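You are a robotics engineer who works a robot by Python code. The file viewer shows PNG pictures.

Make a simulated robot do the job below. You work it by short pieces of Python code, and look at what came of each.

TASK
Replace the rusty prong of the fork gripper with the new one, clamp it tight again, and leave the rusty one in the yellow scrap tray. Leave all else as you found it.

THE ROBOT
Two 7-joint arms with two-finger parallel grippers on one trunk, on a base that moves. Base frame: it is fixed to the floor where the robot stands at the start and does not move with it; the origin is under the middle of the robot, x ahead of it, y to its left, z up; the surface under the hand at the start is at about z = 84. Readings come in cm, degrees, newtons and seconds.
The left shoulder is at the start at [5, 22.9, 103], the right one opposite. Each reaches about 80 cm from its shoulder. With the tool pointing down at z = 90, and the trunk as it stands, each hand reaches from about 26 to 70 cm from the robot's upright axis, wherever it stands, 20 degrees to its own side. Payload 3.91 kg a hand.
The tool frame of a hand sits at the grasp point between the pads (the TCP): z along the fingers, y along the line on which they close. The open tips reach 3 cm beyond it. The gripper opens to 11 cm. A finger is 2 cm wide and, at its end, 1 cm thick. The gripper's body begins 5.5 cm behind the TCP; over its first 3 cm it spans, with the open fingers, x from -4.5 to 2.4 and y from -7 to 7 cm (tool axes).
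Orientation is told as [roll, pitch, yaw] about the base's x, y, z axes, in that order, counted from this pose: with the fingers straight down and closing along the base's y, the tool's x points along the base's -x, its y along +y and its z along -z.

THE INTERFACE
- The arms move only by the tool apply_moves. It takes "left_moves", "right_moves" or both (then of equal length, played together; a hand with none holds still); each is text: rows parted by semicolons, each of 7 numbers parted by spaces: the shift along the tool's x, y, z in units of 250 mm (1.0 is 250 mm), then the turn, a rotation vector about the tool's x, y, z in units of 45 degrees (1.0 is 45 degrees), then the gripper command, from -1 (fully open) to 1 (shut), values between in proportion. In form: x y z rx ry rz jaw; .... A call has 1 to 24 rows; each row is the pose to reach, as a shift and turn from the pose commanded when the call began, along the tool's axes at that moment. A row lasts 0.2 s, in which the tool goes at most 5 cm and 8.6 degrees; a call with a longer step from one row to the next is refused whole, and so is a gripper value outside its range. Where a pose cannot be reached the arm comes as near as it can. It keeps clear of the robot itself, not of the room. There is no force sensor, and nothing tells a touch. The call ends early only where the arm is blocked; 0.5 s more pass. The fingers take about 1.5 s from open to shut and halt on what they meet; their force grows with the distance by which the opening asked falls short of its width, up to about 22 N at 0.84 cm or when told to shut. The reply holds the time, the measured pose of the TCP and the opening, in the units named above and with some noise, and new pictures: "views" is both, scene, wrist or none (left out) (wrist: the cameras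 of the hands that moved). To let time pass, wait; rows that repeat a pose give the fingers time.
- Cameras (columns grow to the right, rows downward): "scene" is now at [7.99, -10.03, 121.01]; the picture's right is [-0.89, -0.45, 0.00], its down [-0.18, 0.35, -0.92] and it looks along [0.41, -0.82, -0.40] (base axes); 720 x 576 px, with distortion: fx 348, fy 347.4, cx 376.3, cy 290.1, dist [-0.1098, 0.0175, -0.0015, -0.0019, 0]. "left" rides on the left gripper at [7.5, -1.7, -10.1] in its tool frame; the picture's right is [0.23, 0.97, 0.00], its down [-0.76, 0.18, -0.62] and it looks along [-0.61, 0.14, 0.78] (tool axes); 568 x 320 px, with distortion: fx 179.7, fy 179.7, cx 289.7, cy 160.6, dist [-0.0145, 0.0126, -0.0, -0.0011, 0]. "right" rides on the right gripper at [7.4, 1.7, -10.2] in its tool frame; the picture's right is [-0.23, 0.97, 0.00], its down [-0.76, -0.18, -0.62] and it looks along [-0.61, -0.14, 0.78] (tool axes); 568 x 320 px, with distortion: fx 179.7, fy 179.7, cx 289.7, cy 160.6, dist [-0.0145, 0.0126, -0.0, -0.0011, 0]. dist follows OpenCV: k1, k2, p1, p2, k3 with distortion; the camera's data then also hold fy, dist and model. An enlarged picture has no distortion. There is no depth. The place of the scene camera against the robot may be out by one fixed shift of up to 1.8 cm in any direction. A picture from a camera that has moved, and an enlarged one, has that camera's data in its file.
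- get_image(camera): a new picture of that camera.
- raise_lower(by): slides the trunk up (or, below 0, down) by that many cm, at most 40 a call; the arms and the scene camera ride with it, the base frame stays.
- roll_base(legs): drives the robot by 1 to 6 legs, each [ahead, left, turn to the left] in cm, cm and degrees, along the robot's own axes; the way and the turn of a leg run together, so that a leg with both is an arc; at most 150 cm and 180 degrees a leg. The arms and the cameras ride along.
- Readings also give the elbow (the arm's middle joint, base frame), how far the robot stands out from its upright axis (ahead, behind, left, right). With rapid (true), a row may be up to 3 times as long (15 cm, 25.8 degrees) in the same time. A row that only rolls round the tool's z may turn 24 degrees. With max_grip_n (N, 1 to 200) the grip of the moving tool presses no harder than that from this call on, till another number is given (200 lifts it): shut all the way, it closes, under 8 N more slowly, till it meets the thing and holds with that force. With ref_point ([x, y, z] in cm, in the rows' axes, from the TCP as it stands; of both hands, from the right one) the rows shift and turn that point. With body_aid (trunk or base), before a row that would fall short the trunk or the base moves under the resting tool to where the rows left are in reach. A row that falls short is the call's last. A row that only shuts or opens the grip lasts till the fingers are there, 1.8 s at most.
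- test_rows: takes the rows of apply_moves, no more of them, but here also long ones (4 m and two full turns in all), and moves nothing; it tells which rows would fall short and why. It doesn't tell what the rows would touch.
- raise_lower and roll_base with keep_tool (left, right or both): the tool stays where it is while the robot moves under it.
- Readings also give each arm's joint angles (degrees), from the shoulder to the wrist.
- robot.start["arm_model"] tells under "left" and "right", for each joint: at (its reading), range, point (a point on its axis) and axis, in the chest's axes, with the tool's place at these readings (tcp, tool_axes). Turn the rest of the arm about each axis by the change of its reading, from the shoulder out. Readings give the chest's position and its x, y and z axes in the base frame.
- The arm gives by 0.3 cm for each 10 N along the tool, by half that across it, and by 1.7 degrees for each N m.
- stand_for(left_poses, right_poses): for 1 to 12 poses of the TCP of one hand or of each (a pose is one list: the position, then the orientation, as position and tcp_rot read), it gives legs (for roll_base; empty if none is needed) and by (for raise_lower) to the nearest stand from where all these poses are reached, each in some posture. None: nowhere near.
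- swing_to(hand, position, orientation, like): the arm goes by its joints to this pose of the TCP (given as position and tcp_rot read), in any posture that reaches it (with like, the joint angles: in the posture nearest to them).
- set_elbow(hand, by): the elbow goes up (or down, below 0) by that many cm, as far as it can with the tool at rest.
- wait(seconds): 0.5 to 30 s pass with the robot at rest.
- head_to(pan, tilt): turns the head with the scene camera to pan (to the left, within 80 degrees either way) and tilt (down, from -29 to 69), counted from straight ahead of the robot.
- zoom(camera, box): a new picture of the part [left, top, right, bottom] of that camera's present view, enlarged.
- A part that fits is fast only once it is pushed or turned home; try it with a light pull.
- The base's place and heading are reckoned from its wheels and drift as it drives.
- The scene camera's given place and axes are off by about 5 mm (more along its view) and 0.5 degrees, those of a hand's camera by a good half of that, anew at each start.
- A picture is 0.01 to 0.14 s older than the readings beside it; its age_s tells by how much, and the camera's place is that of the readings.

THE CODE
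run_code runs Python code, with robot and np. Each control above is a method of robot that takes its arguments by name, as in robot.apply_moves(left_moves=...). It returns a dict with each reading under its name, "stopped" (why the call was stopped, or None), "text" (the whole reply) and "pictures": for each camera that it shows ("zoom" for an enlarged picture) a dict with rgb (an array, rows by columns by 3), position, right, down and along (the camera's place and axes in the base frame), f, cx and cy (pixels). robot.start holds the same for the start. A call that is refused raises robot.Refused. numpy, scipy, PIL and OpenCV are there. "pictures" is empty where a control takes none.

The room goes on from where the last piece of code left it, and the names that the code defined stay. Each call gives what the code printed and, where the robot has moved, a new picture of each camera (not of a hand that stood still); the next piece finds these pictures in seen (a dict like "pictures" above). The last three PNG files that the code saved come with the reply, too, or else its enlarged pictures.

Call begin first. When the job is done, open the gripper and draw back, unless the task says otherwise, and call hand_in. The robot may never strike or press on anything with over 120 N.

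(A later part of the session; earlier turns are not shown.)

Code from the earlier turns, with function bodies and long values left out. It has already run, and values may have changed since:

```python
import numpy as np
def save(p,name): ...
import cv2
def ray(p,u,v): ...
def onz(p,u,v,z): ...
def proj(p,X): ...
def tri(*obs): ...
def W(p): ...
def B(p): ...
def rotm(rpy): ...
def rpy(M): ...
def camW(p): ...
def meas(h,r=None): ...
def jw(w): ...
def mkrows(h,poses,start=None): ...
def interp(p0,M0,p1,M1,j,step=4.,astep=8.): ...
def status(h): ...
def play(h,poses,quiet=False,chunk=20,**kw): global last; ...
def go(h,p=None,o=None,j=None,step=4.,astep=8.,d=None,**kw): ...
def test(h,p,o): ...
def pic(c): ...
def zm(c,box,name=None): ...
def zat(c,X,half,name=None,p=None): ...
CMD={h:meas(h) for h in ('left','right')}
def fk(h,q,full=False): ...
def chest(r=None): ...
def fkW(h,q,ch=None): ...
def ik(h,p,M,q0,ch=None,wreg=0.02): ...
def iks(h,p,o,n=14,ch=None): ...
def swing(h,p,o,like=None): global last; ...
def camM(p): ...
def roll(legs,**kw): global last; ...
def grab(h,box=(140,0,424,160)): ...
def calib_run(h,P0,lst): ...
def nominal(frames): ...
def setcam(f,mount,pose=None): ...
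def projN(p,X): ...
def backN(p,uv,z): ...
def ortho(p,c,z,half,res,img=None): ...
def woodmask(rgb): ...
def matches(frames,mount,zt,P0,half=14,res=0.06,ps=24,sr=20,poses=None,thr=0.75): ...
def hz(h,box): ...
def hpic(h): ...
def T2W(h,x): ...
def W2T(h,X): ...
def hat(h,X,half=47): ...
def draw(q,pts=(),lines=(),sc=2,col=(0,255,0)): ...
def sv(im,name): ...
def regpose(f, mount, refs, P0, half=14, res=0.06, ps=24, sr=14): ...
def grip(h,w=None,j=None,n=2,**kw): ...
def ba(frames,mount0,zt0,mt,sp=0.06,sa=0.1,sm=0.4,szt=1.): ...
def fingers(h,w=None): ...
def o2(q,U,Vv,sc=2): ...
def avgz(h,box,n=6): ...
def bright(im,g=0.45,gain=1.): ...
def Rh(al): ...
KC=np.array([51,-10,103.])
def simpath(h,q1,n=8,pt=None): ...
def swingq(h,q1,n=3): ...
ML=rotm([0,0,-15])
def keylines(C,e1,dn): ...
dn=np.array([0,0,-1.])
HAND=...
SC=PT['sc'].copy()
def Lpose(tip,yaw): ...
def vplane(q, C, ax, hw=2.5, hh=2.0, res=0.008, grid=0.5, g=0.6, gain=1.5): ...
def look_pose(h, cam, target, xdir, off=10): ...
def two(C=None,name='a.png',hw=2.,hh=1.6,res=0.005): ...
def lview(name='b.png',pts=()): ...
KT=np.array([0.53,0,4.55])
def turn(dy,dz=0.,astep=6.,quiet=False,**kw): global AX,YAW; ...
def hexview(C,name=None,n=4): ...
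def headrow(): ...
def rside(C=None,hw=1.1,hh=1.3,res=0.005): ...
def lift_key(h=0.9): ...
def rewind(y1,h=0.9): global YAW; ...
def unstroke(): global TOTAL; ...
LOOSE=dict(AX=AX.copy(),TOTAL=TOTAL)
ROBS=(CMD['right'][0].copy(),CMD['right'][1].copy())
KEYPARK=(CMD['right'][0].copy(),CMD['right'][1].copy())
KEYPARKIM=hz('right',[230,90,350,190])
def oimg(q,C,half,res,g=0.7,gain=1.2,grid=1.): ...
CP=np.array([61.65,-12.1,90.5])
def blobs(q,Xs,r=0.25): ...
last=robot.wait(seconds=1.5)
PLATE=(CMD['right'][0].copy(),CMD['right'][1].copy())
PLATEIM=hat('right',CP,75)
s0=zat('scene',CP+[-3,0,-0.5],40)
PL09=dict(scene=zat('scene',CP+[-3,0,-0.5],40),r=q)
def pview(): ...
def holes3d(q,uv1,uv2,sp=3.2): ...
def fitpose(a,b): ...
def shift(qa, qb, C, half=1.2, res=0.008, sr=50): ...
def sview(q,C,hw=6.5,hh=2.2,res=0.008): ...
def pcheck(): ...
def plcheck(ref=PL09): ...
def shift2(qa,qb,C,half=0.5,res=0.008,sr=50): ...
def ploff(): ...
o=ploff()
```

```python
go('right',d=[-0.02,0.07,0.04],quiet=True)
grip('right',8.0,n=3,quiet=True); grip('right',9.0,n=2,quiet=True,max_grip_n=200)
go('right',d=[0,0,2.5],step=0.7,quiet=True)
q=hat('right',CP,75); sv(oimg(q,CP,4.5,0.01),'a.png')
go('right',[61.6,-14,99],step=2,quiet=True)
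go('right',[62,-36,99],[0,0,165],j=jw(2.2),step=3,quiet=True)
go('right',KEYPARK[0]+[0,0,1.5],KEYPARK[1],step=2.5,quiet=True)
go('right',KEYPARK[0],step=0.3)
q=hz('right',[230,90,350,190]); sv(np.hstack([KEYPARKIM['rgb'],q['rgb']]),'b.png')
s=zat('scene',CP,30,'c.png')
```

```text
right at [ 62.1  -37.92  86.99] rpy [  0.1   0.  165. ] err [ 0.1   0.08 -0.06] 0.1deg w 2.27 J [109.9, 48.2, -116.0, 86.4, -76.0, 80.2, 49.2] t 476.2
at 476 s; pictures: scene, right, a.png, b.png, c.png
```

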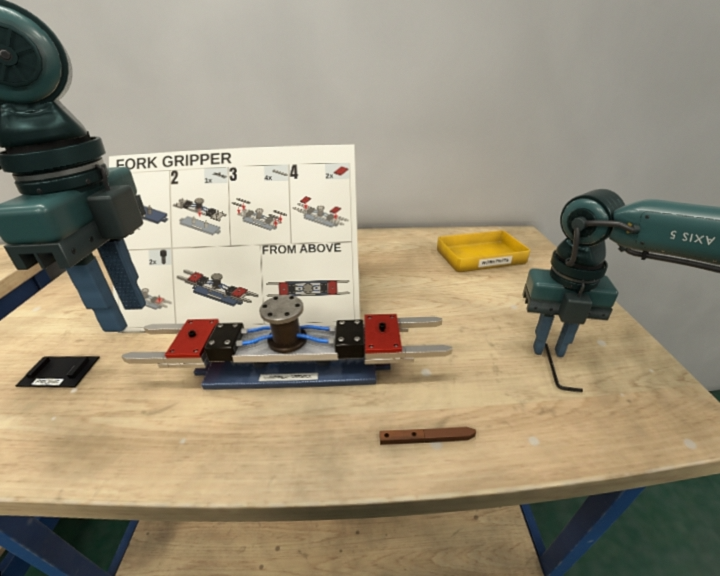

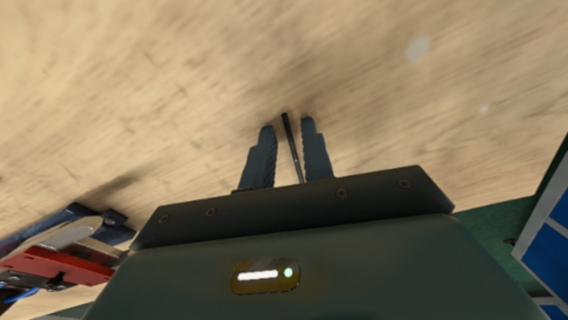

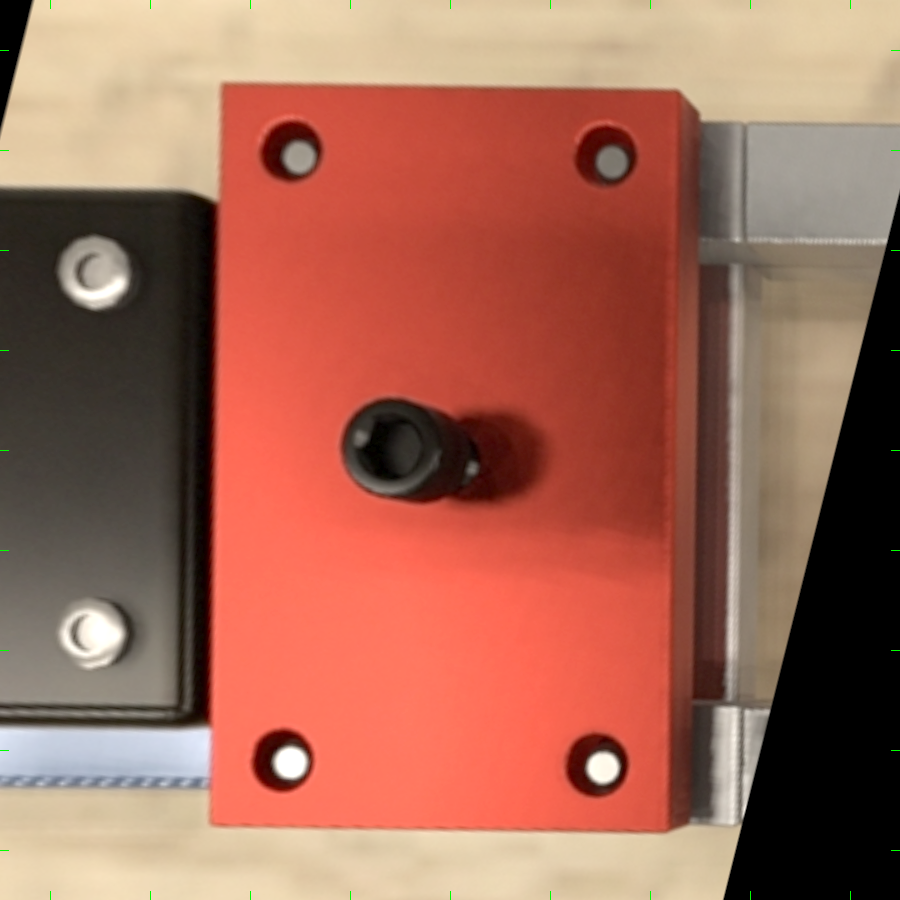

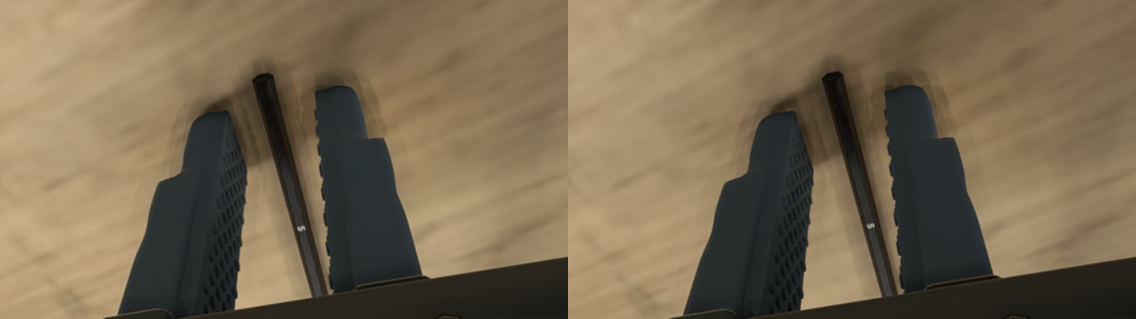

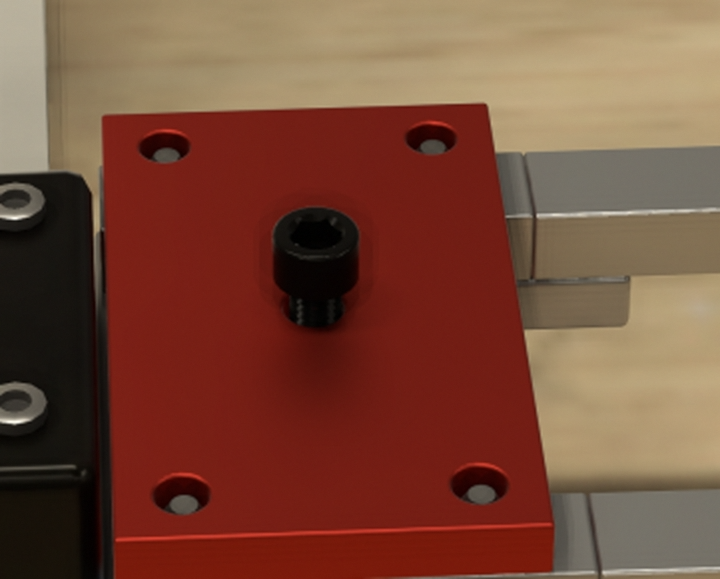

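```python
go('right',d=[0,0,-0.06],quiet=True)
grip('right',1.0,quiet=True); grip('right',j=1,n=4)
go('right',d=[0,0,1.5],step=0.5,quiet=True)
go('right',[62,-38,100],step=2.5,quiet=True)
go('right',[57,-22,106],Rh(75),step=3,quiet=True)
go('right',HAND['R'][0],HAND['R'][1],step=2)
go('left',[50,5,111],HAND['L'][1],step=3,quiet=True)
go('left',HAND['L'][0]+[0,0,6],step=3,quiet=True)
go('left',HAND['L'][0]+[0,0,2.5],step=1,quiet=True)
go('left',HAND['L'][0],step=0.6)
q=hz('left',[240,90,335,143]); sv(draw(q,lines=fingers('left')+keylines(T2W('left',KT-[0,0,3.27]),-ML[:,0],dn)),'b.png')
s=zat('scene',KC+[2,0,1],70,'a.png')
```

```text
right at [ 62.05 -37.91  86.96] rpy [  0.1   0.  165. ] err [ 0.05  0.09 -0.03] 0.1deg w 0.48 J [109.8, 48.2, -116.0, 86.5, -76.1, 80.1, 49.2] t 478.6
right at [ 57.33 -14.43 102.88] rpy [-90.   -0.  165.1] err [-0.    0.15 -0.12] 0.1deg w 0.48 J [81.5, 57.5, -82.1, 112.7, -10.9, 20.3, 7.3] t 485.3
left at [ 51.29 -10.25 104.18] rpy [  0.1  -0.2 -14.9] err [-0.07 -0.08 -0.02] 0.2deg w 2.57 J [125.1, 9.7, -99.2, 85.2, 124.4, -90.7, 57.8] t 491.9
at 492 s; pictures: scene, right, left, b.png, a.png
```

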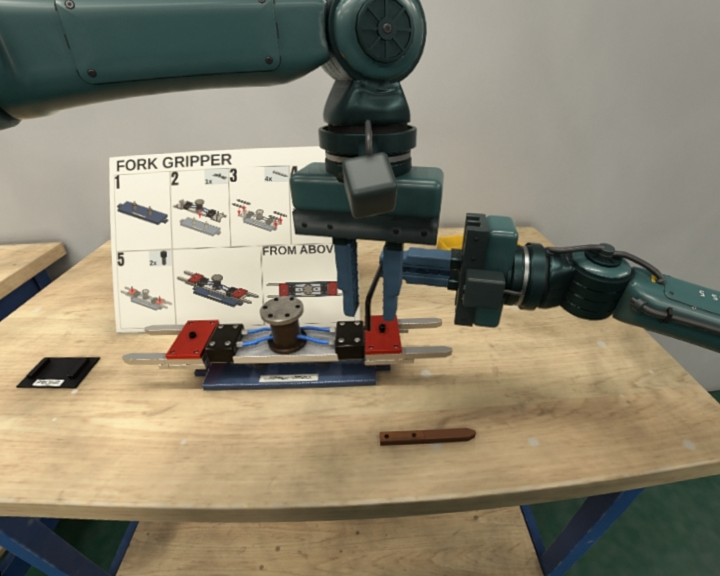

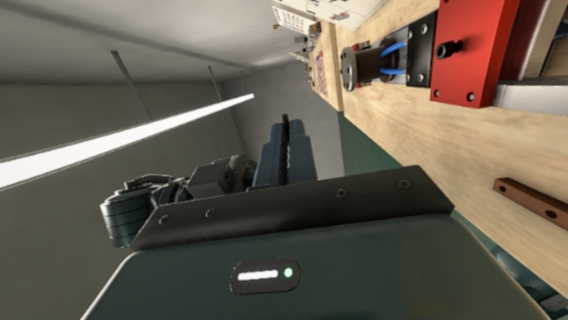

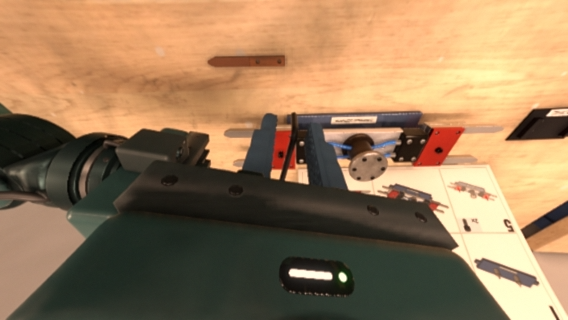

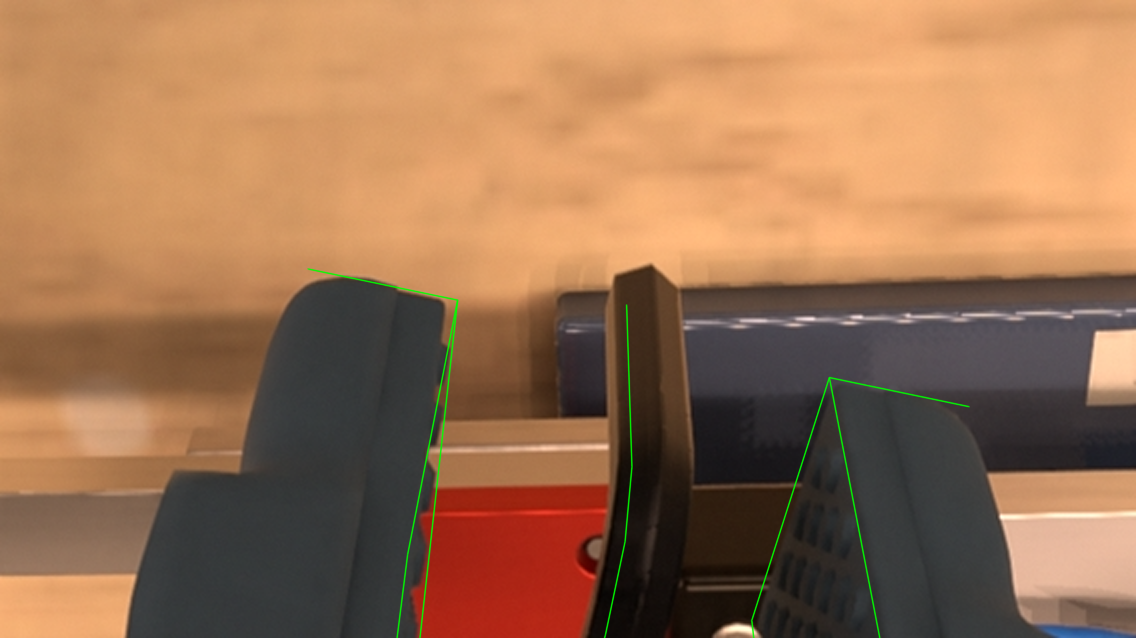

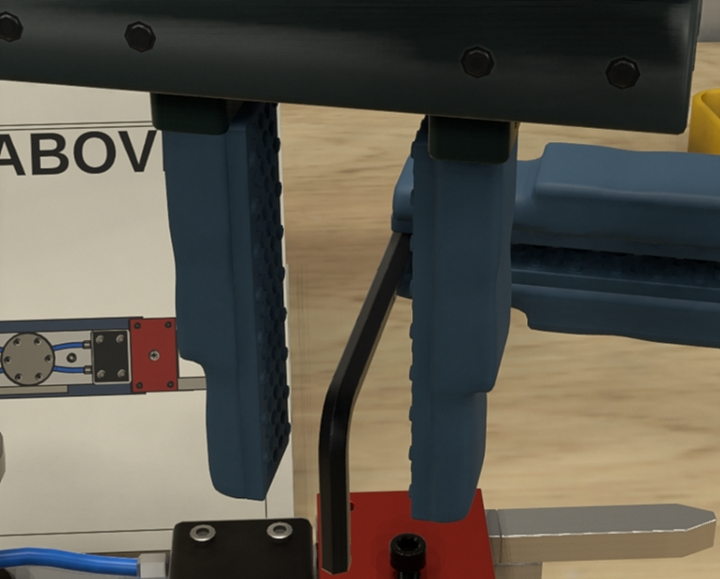

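```python
go('left',CMD['left'][0]+CMD['left'][1]@np.array([0,0.14,0]),quiet=True)
grip('left',1.0,quiet=True); grip('left',j=1,n=4,max_grip_n=200)
HAND2=dict(L=(CMD['left'][0].copy(),CMD['left'][1].copy()),R=(CMD['right'][0].copy(),CMD['right'][1].copy()))
grip('right',2.5,n=4,quiet=True)
go('right',CMD['right'][0]-CMD['right'][1][:,2]*5,step=1.5,quiet=True)
go('right',[57,-28,102],step=3,quiet=True)
go('right',*ROBS,step=2)
AX=LOOSE['AX'].copy(); AX[2]-=0.085; print(AX)
go('left',*Lpose([58,-12,99],-15),step=2,quiet=True)
go('left',*Lpose(AX+[0,0,3],92.2),step=2)
hexview(SC+[-0.15,0,0.45],'a.png'); lview();
```

```text
left at [ 51.46 -10.05 104.2 ] rpy [  0.1  -0.2 -15. ] err [ 0.05 -0.01  0.  ] 0.2deg w 0.43 J [125.0, 9.9, -99.2, 85.2, 124.3, -90.7, 57.6] t 494.8
right at [ 56.03 -25.59 100.08] rpy [-63.6   3.6 172.7] err [0.1  0.02 0.07] 0.3deg w 2.47 J [91.2, 68.5, -83.8, 106.4, -38.0, 53.1, 28.7] t 499.8
[ 61.59 -12.04  91.18]
left at [ 61.48 -11.49  98.92] rpy [-0.1  0.2 92.2] err [-0.1   0.02  0.19] 0.2deg w 0.43 J [121.7, -2.8, -118.0, 60.4, 132.0, -83.7, 144.8] t 504.5
at 505 s; pictures: scene, right, left, a.png, b.png
```

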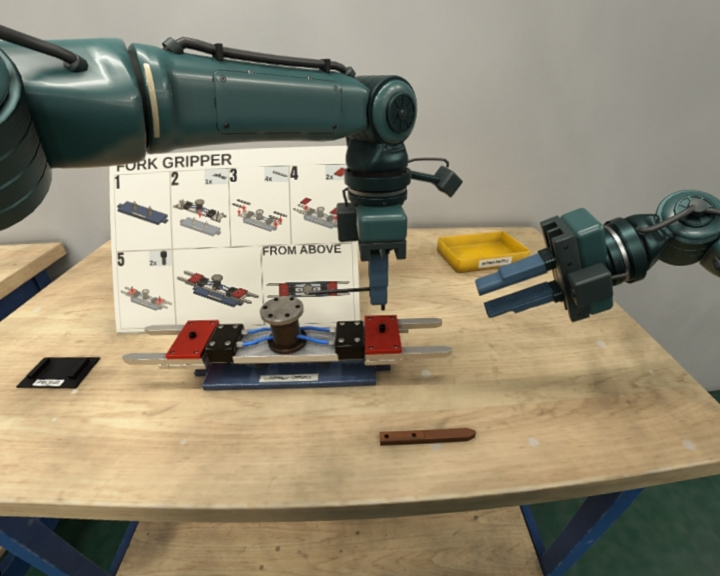

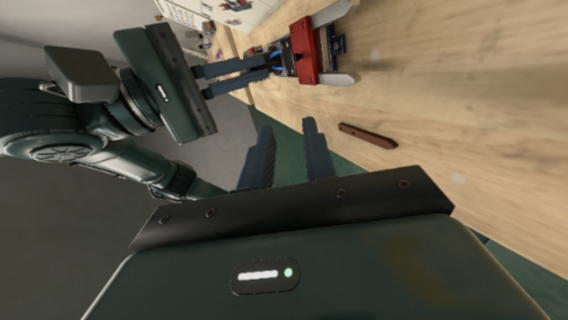

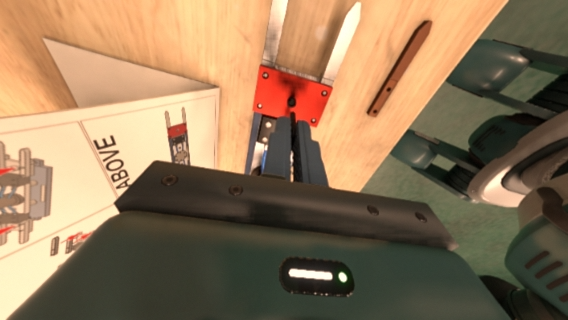

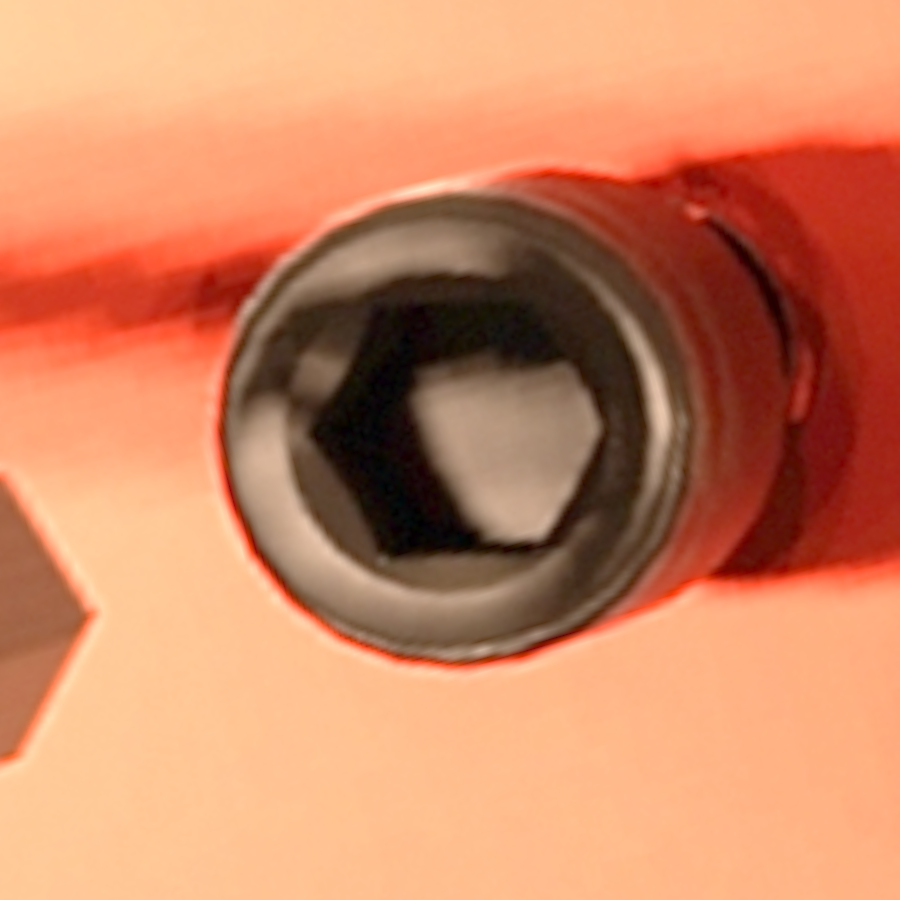

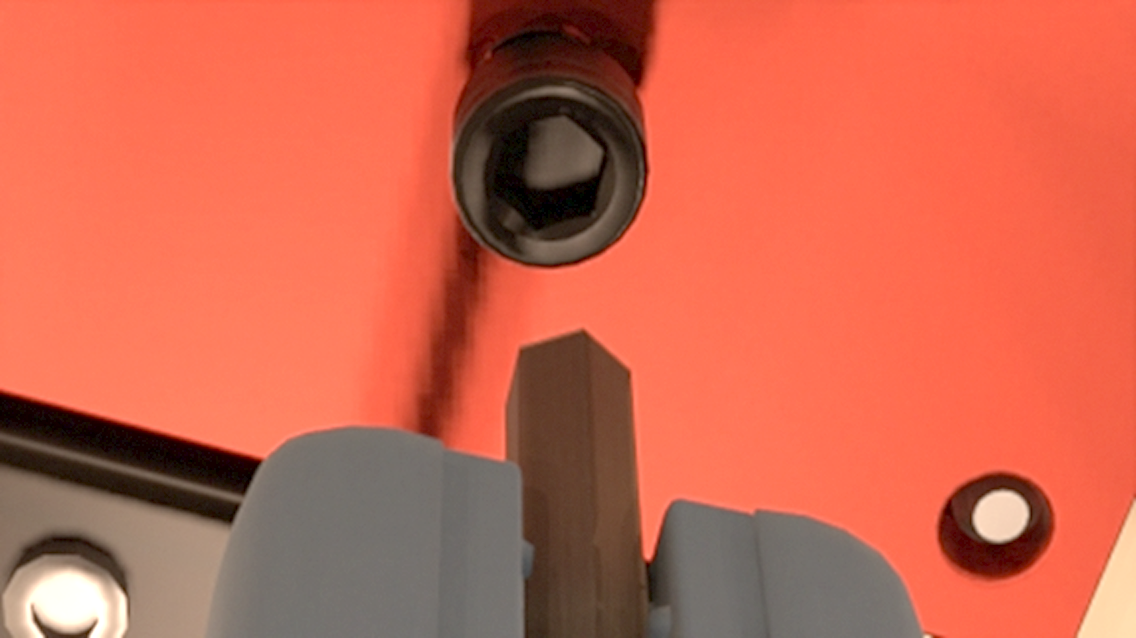

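```python
KT=np.array([0.57,0.01,4.58]); YAW=92.4
go('left',*Lpose(AX+[0,0,0.65],YAW),step=0.5)
two(SC+[0,0,0.4]); lview();
```

```text
left at [ 61.54 -11.35  96.39] rpy [-0.1  0.1 92.1] err [-0.04  0.12 -0.02] 0.3deg w 0.43 J [119.9, -2.2, -118.5, 62.7, 130.4, -81.0, 145.9] t 505.8
at 506 s; pictures: scene, left, a.png, b.png
```

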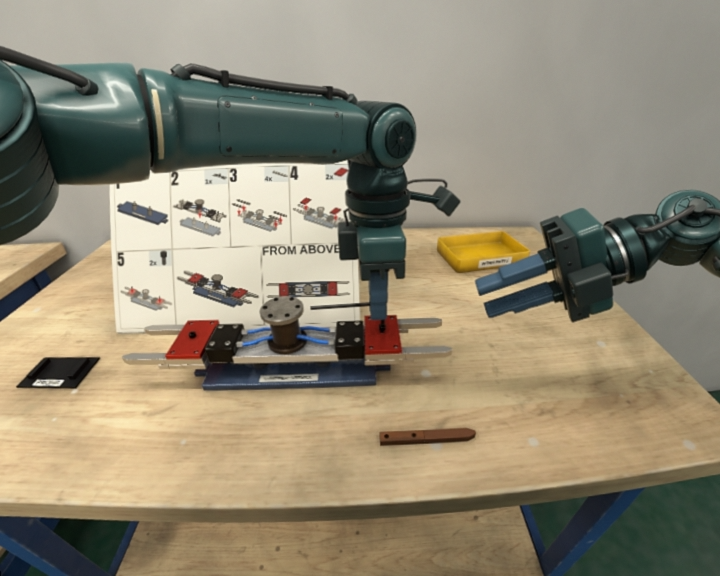

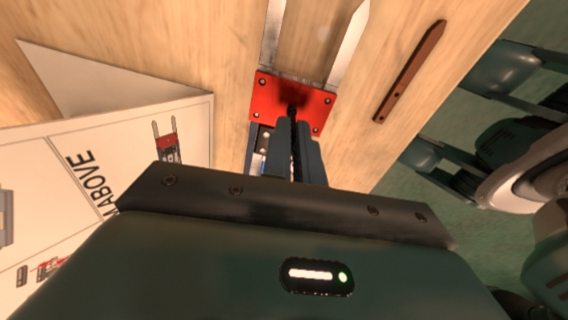

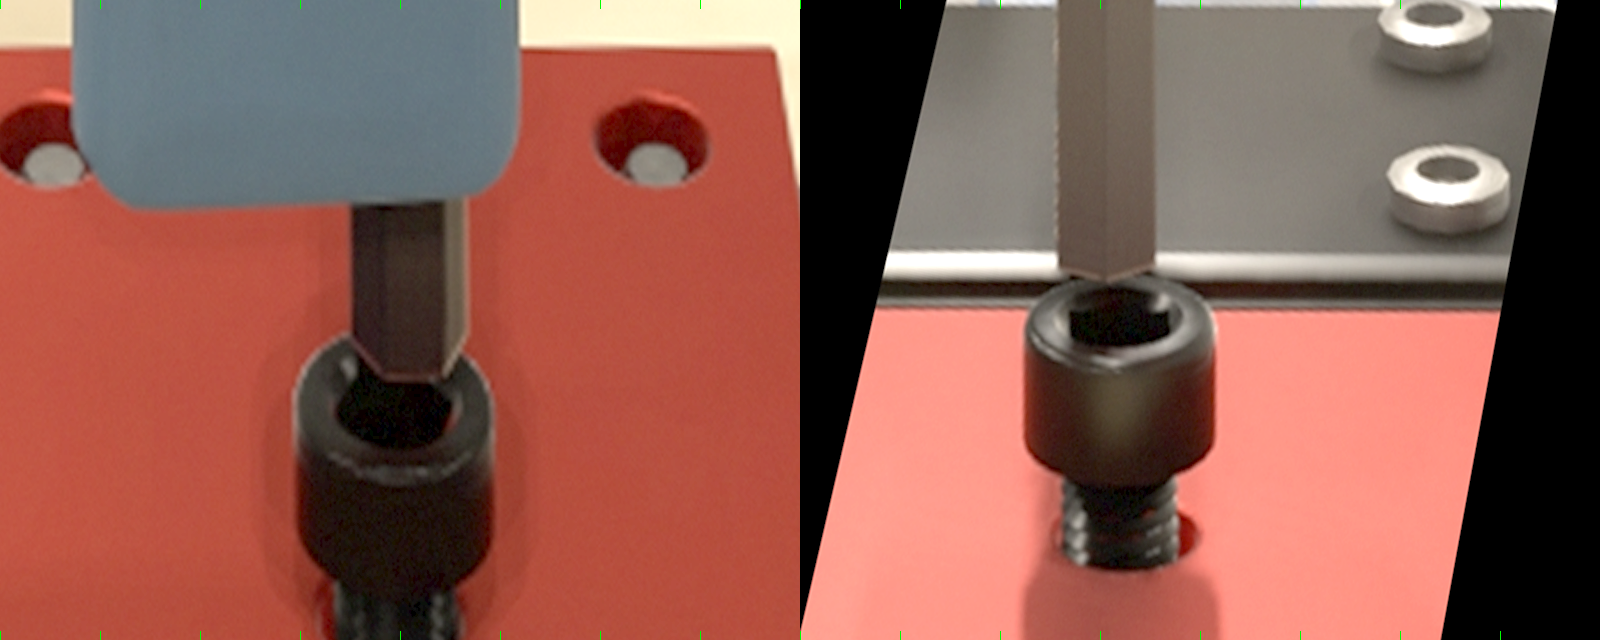

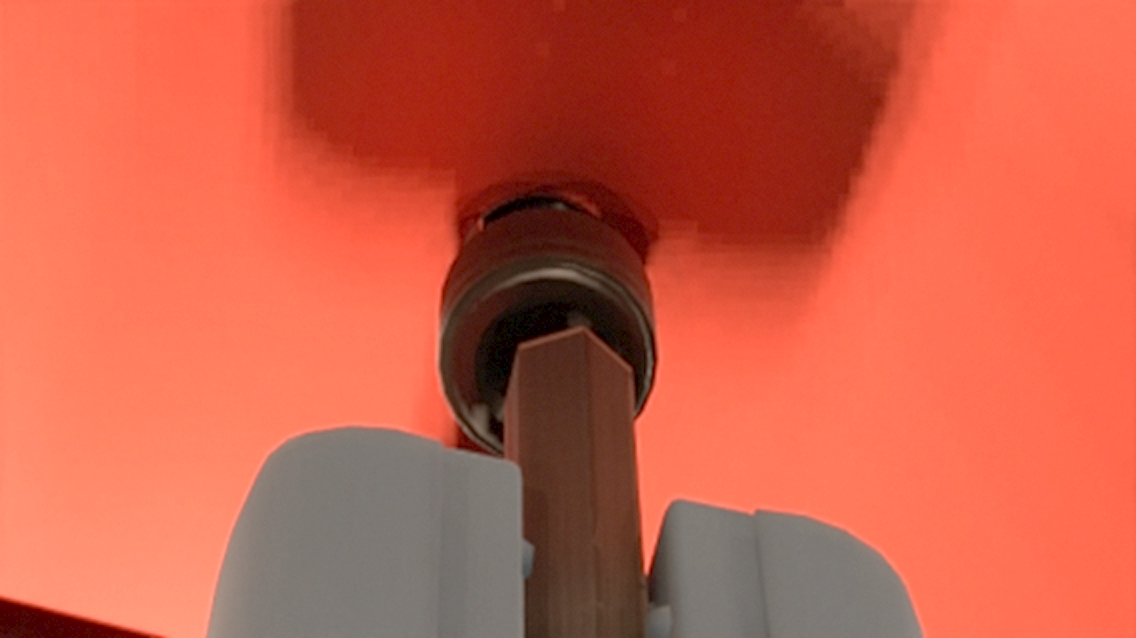

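```python
KT=np.array([0.64,0.01,4.48])
AX=T2W('left',KT)+[0.06,0.07,-0.67]; print(AX)
go('left',*Lpose(AX+[0,0,0.47],YAW),step=0.1)
two(SC+[0,0,0.4],name='c.png')
```

```text
[ 61.66 -12.04  91.26]
left at [ 61.6  -11.46  96.25] rpy [-0.1  0.1 92.1] err [-0.04 -0.06  0.04] 0.3deg w 0.43 J [119.8, -2.2, -118.6, 62.6, 130.3, -80.9, 145.7] t 506.5
at 507 s; pictures: scene, c.png
```

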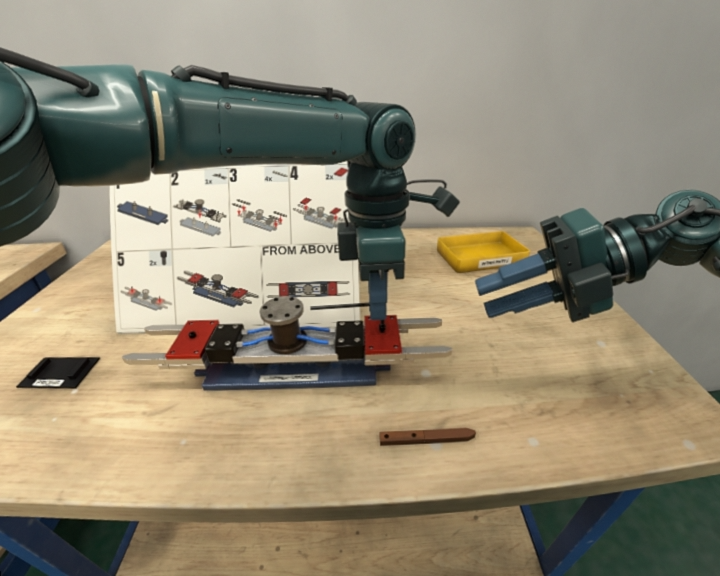

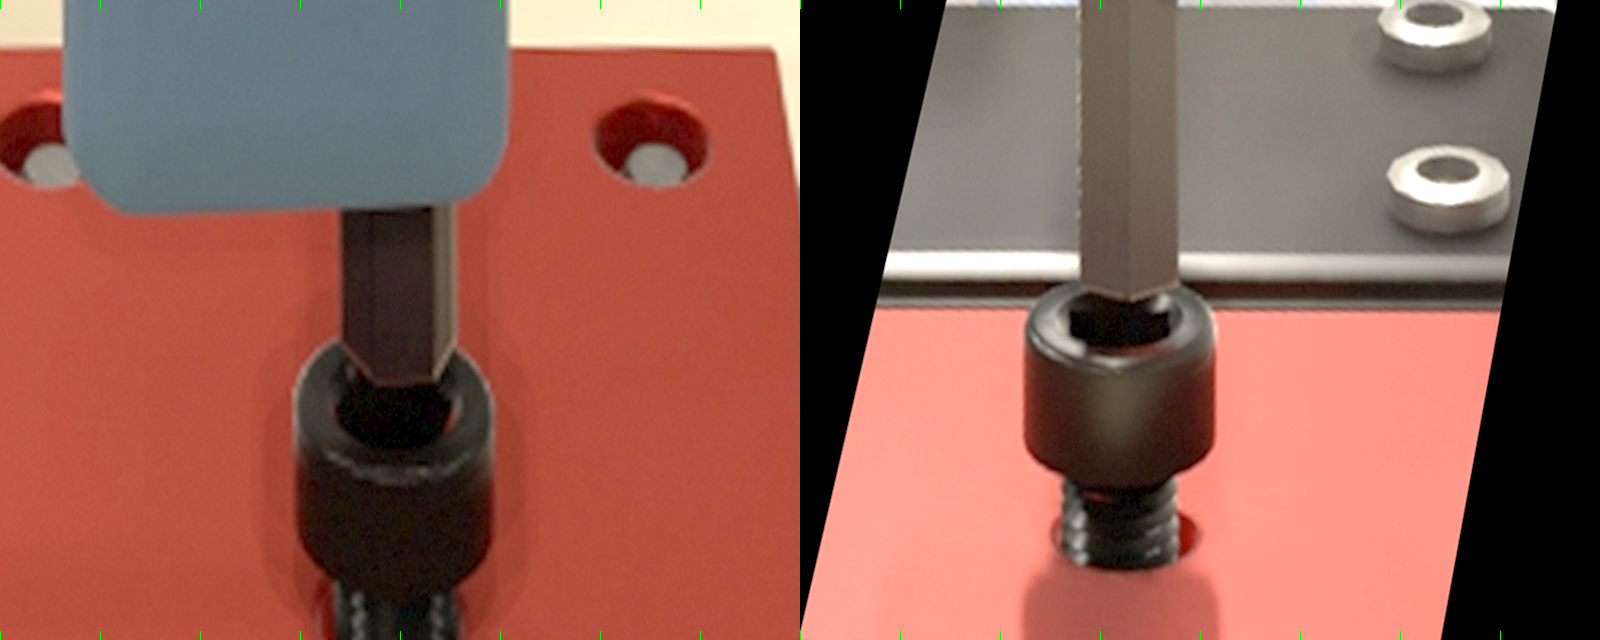

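```python
AX=AX+[-0.04,0.01,-0.06]
go('left',*Lpose(AX,YAW),step=0.1)
CS=SC+[-0.4,0,0.2]
ims=[rside(CS)]
for dy in (-60,-80,-80,-83.4):
    if not turn(dy,dz=dy/3600.): break
    ims.append(rside(CS))
TIGHT=300.
sv(np.hstack(ims),'a.png'); lview();
```

```text
left at [ 61.5  -11.36  95.79] rpy [-0.1  0.1 92.1] err [-0.1   0.03  0.11] 0.3deg w 0.43 J [120.1, -2.5, -120.1, 63.1, 131.4, -79.7, 145.5] t 507.8
yaw 32.4 rot err [-0.17 -0.11  0.1 ] pos err [-0.03 -0.02  0.12] w 0.43 J7 88.0
yaw -47.6 rot err [-0.15 -0.13 -0.1 ] pos err [-0.09  0.06  0.19] w 0.43 J7 10.8
yaw -127.6 rot err [ 0.02 -0.14  0.1 ] pos err [-0.05 -0.06  0.03] w 0.43 J7 -66.0
yaw -211.0 rot err [-0.17  0.1  -0.3 ] pos err [-0.09  0.04  0.13] w 0.43 J7 -149.1
at 520 s; pictures: scene, left, b.png
```

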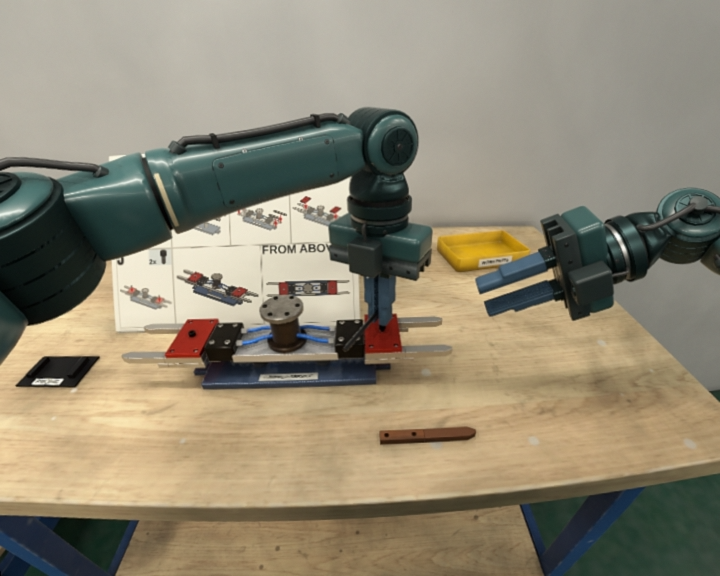

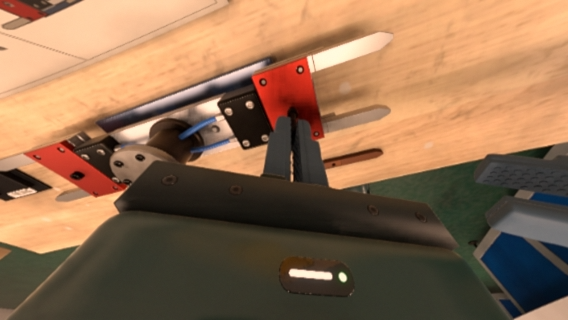

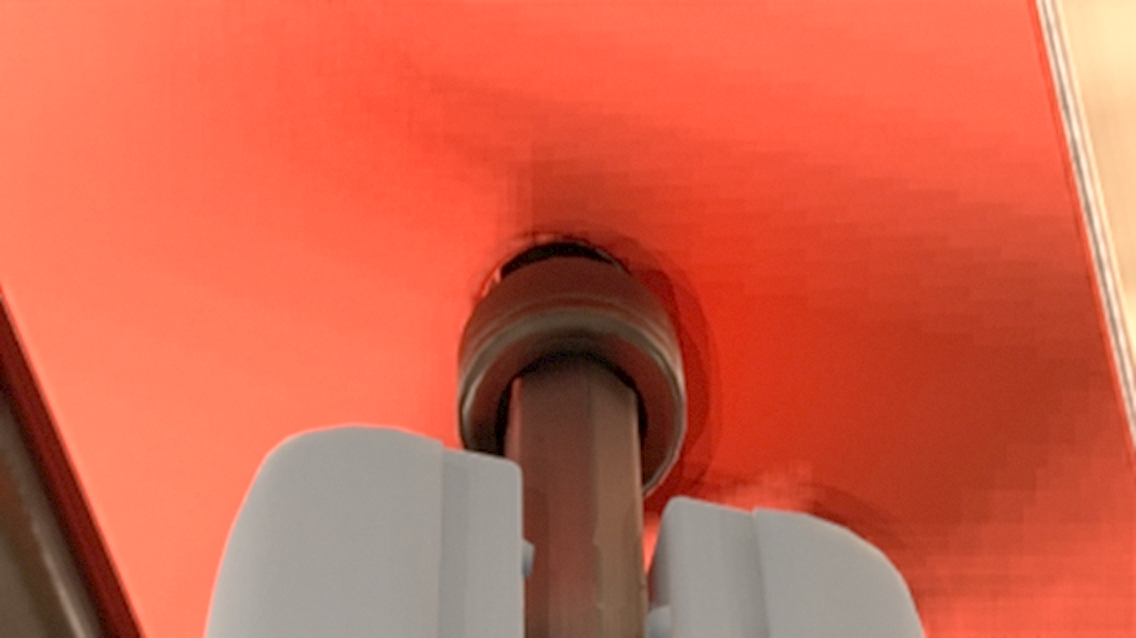

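View /workdir/runs/start0/a.png

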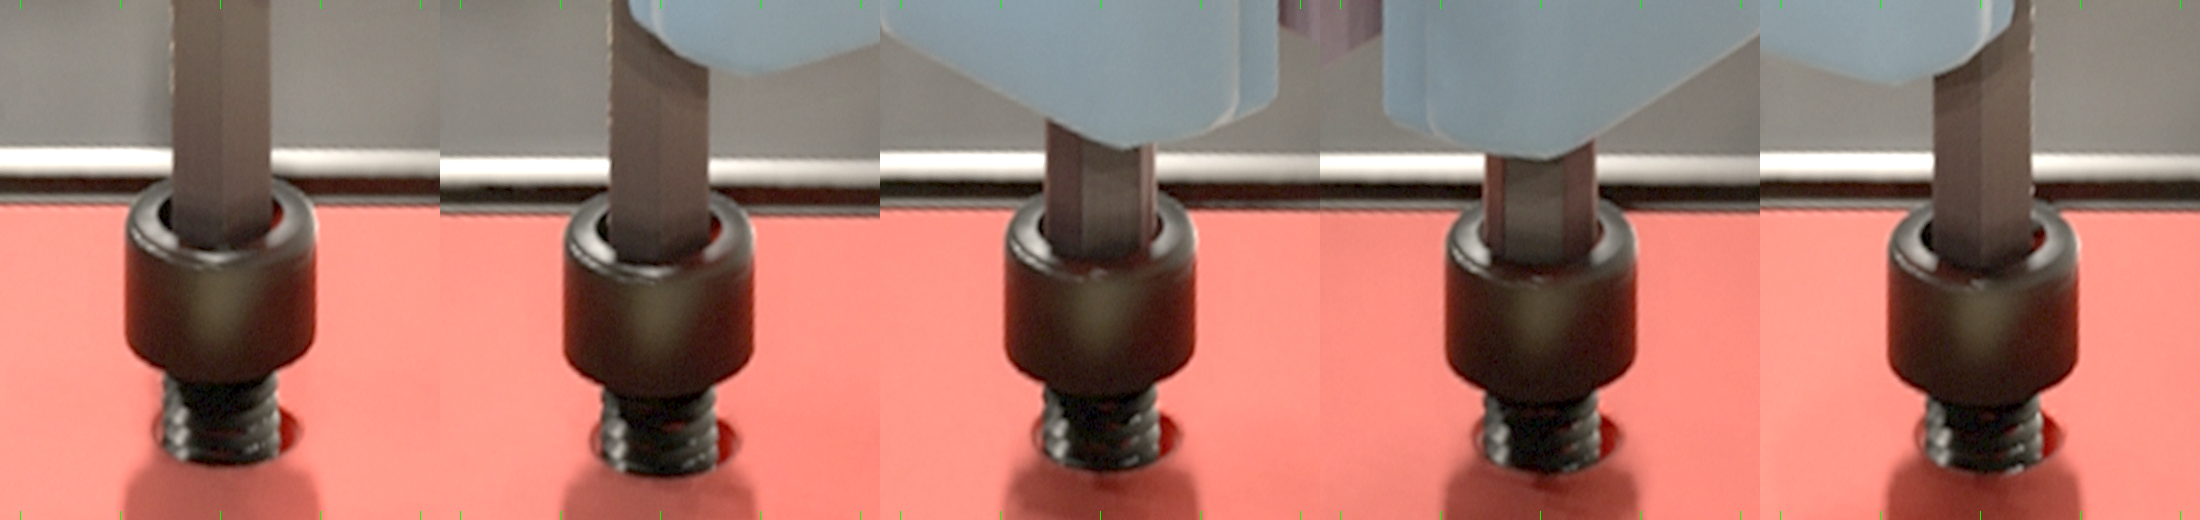

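```python
def reenter():
    turn(3.4,quiet=True)
    lift_key()
    if not rewind(YAW+300): raise Exception('rewind')
    go('left',*Lpose(AX+[0,0,0.6],YAW),step=0.2,quiet=True); b=rside(CS)
    go('left',*Lpose(AX,YAW),step=0.12,quiet=True); c=rside(CS); e=meas('left')[0][2]-CMD['left'][0][2]; print('in: z err',e,'yaw',YAW)
    return b,c,e
def instroke():
    global TIGHT
    b,c,e=reenter()
    if e>0.33: return np.hstack([b,c,c]),False
    for dy in (-103.4,-100,-100):
        if not turn(dy,dz=dy/3600.): return np.hstack([b,c,c]),False
    TIGHT+=300
    return np.hstack([b,c,rside(CS)]),True
rows=[]
for i in range(3):
    im,ok=instroke(); rows.append(im)
    if not ok: break
sv(np.vstack(rows),'a.png'); print(TIGHT,AX)
```

```text
in: z err 0.09342913074853243 yaw 92.4
yaw -11.0 rot err [ 0.06 -0.22  0.1 ] pos err [-0.12  0.09  0.16] w 0.43 J7 45.8
yaw -111.0 rot err [-0.18 -0.47 -0.  ] pos err [-0.1   0.01  0.06] w 0.43 J7 -50.1
yaw -211.0 rot err [-0.02 -0.22  0.1 ] pos err [-0.1  -0.05  0.13] w 0.43 J7 -148.0
in: z err 0.19770690852629969 yaw 92.4
yaw -11.0 rot err [ 0.2  -0.04 -0.2 ] pos err [-0.03  0.03  0.13] w 0.43 J7 45.9
yaw -111.0 rot err [ 0.09 -0.04 -0.3 ] pos err [-0.11  0.08  0.05] w 0.43 J7 -50.9
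yaw -211.0 rot err [-0.33 -0.15 -0.2 ] pos err [-0.11 -0.02  0.1 ] w 0.43 J7 -148.5
in: z err 0.15198468630407547 yaw 92.4
yaw -11.0 rot err [ 0.16 -0.23  0.  ] pos err [0.02 0.11 0.13] w 0.43 J7 45.8
yaw -111.0 rot err [-0.01 -0.32 -0.  ] pos err [-0.13  0.03  0.08] w 0.43 J7 -50.1
yaw -211.0 rot err [-0.1  -0.17  0.1 ] pos err [-0.14 -0.04  0.02] w 0.43 J7 -148.3
1200.0 [ 61.62 -12.03  90.86]
at 590 s; pictures: scene, a.png
```

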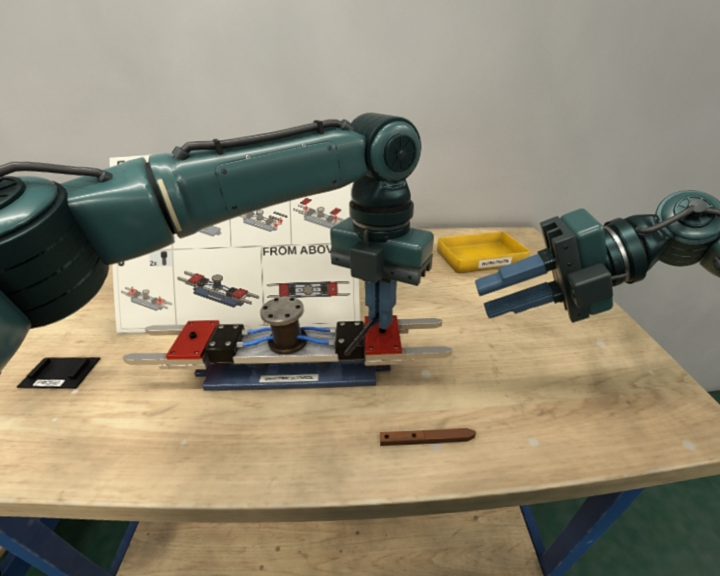

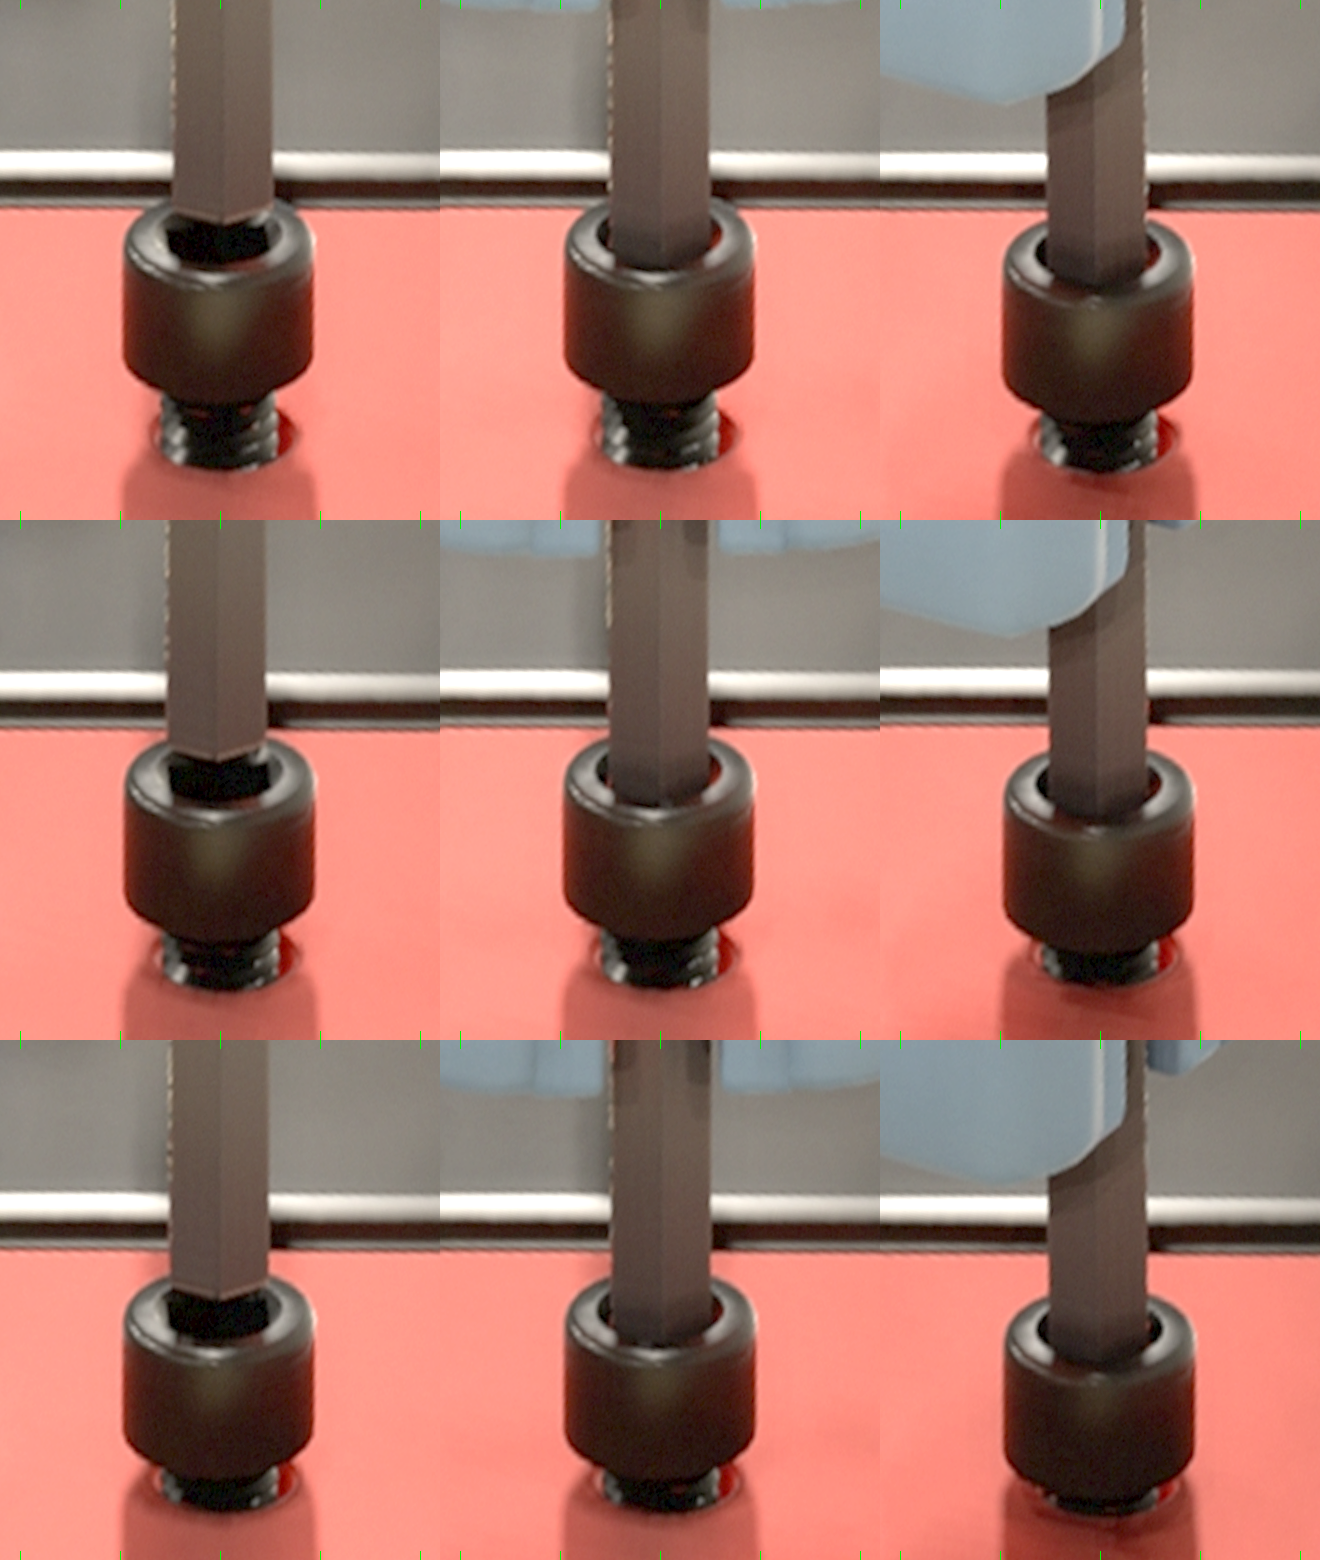

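```python
b,c,e=reenter()
ims=[b,c]
if e<0.33:
    for dy in (-103.4,-80,-40,-40,-40):
        if not turn(dy,dz=dy/3600.): break
        if last['left_gripper_width']>0.5: break
    TIGHT+=300
ims.append(rside(CS)); sv(np.hstack(ims),'a.png'); print(TIGHT,AX,YAW)
```

```text
in: z err 0.07626246408185011 yaw 92.4
yaw -11.0 rot err [ 0.16 -0.23 -0.2 ] pos err [-0.1   0.06  0.25] w 0.43 J7 45.8
yaw -91.0 rot err [ 0.3  -0.11 -0.3 ] pos err [-0.11 -0.01  0.08] w 0.43 J7 -31.1
yaw -131.0 rot err [ 0.09 -0.35 -0.3 ] pos err [-0.15  0.05  0.21] w 0.43 J7 -69.5
yaw -171.0 rot err [ 0.21 -0.07 -0.3 ] pos err [-0.09 -0.05  0.16] w 0.43 J7 -108.8
yaw -211.0 rot err [-0.19 -0.12 -0.3 ] pos err [-0.13 -0.1   0.04] w 0.43 J7 -148.7
1500.0 [ 61.62 -12.03  90.78] -211.0
at 615 s; pictures: scene, a.png
```

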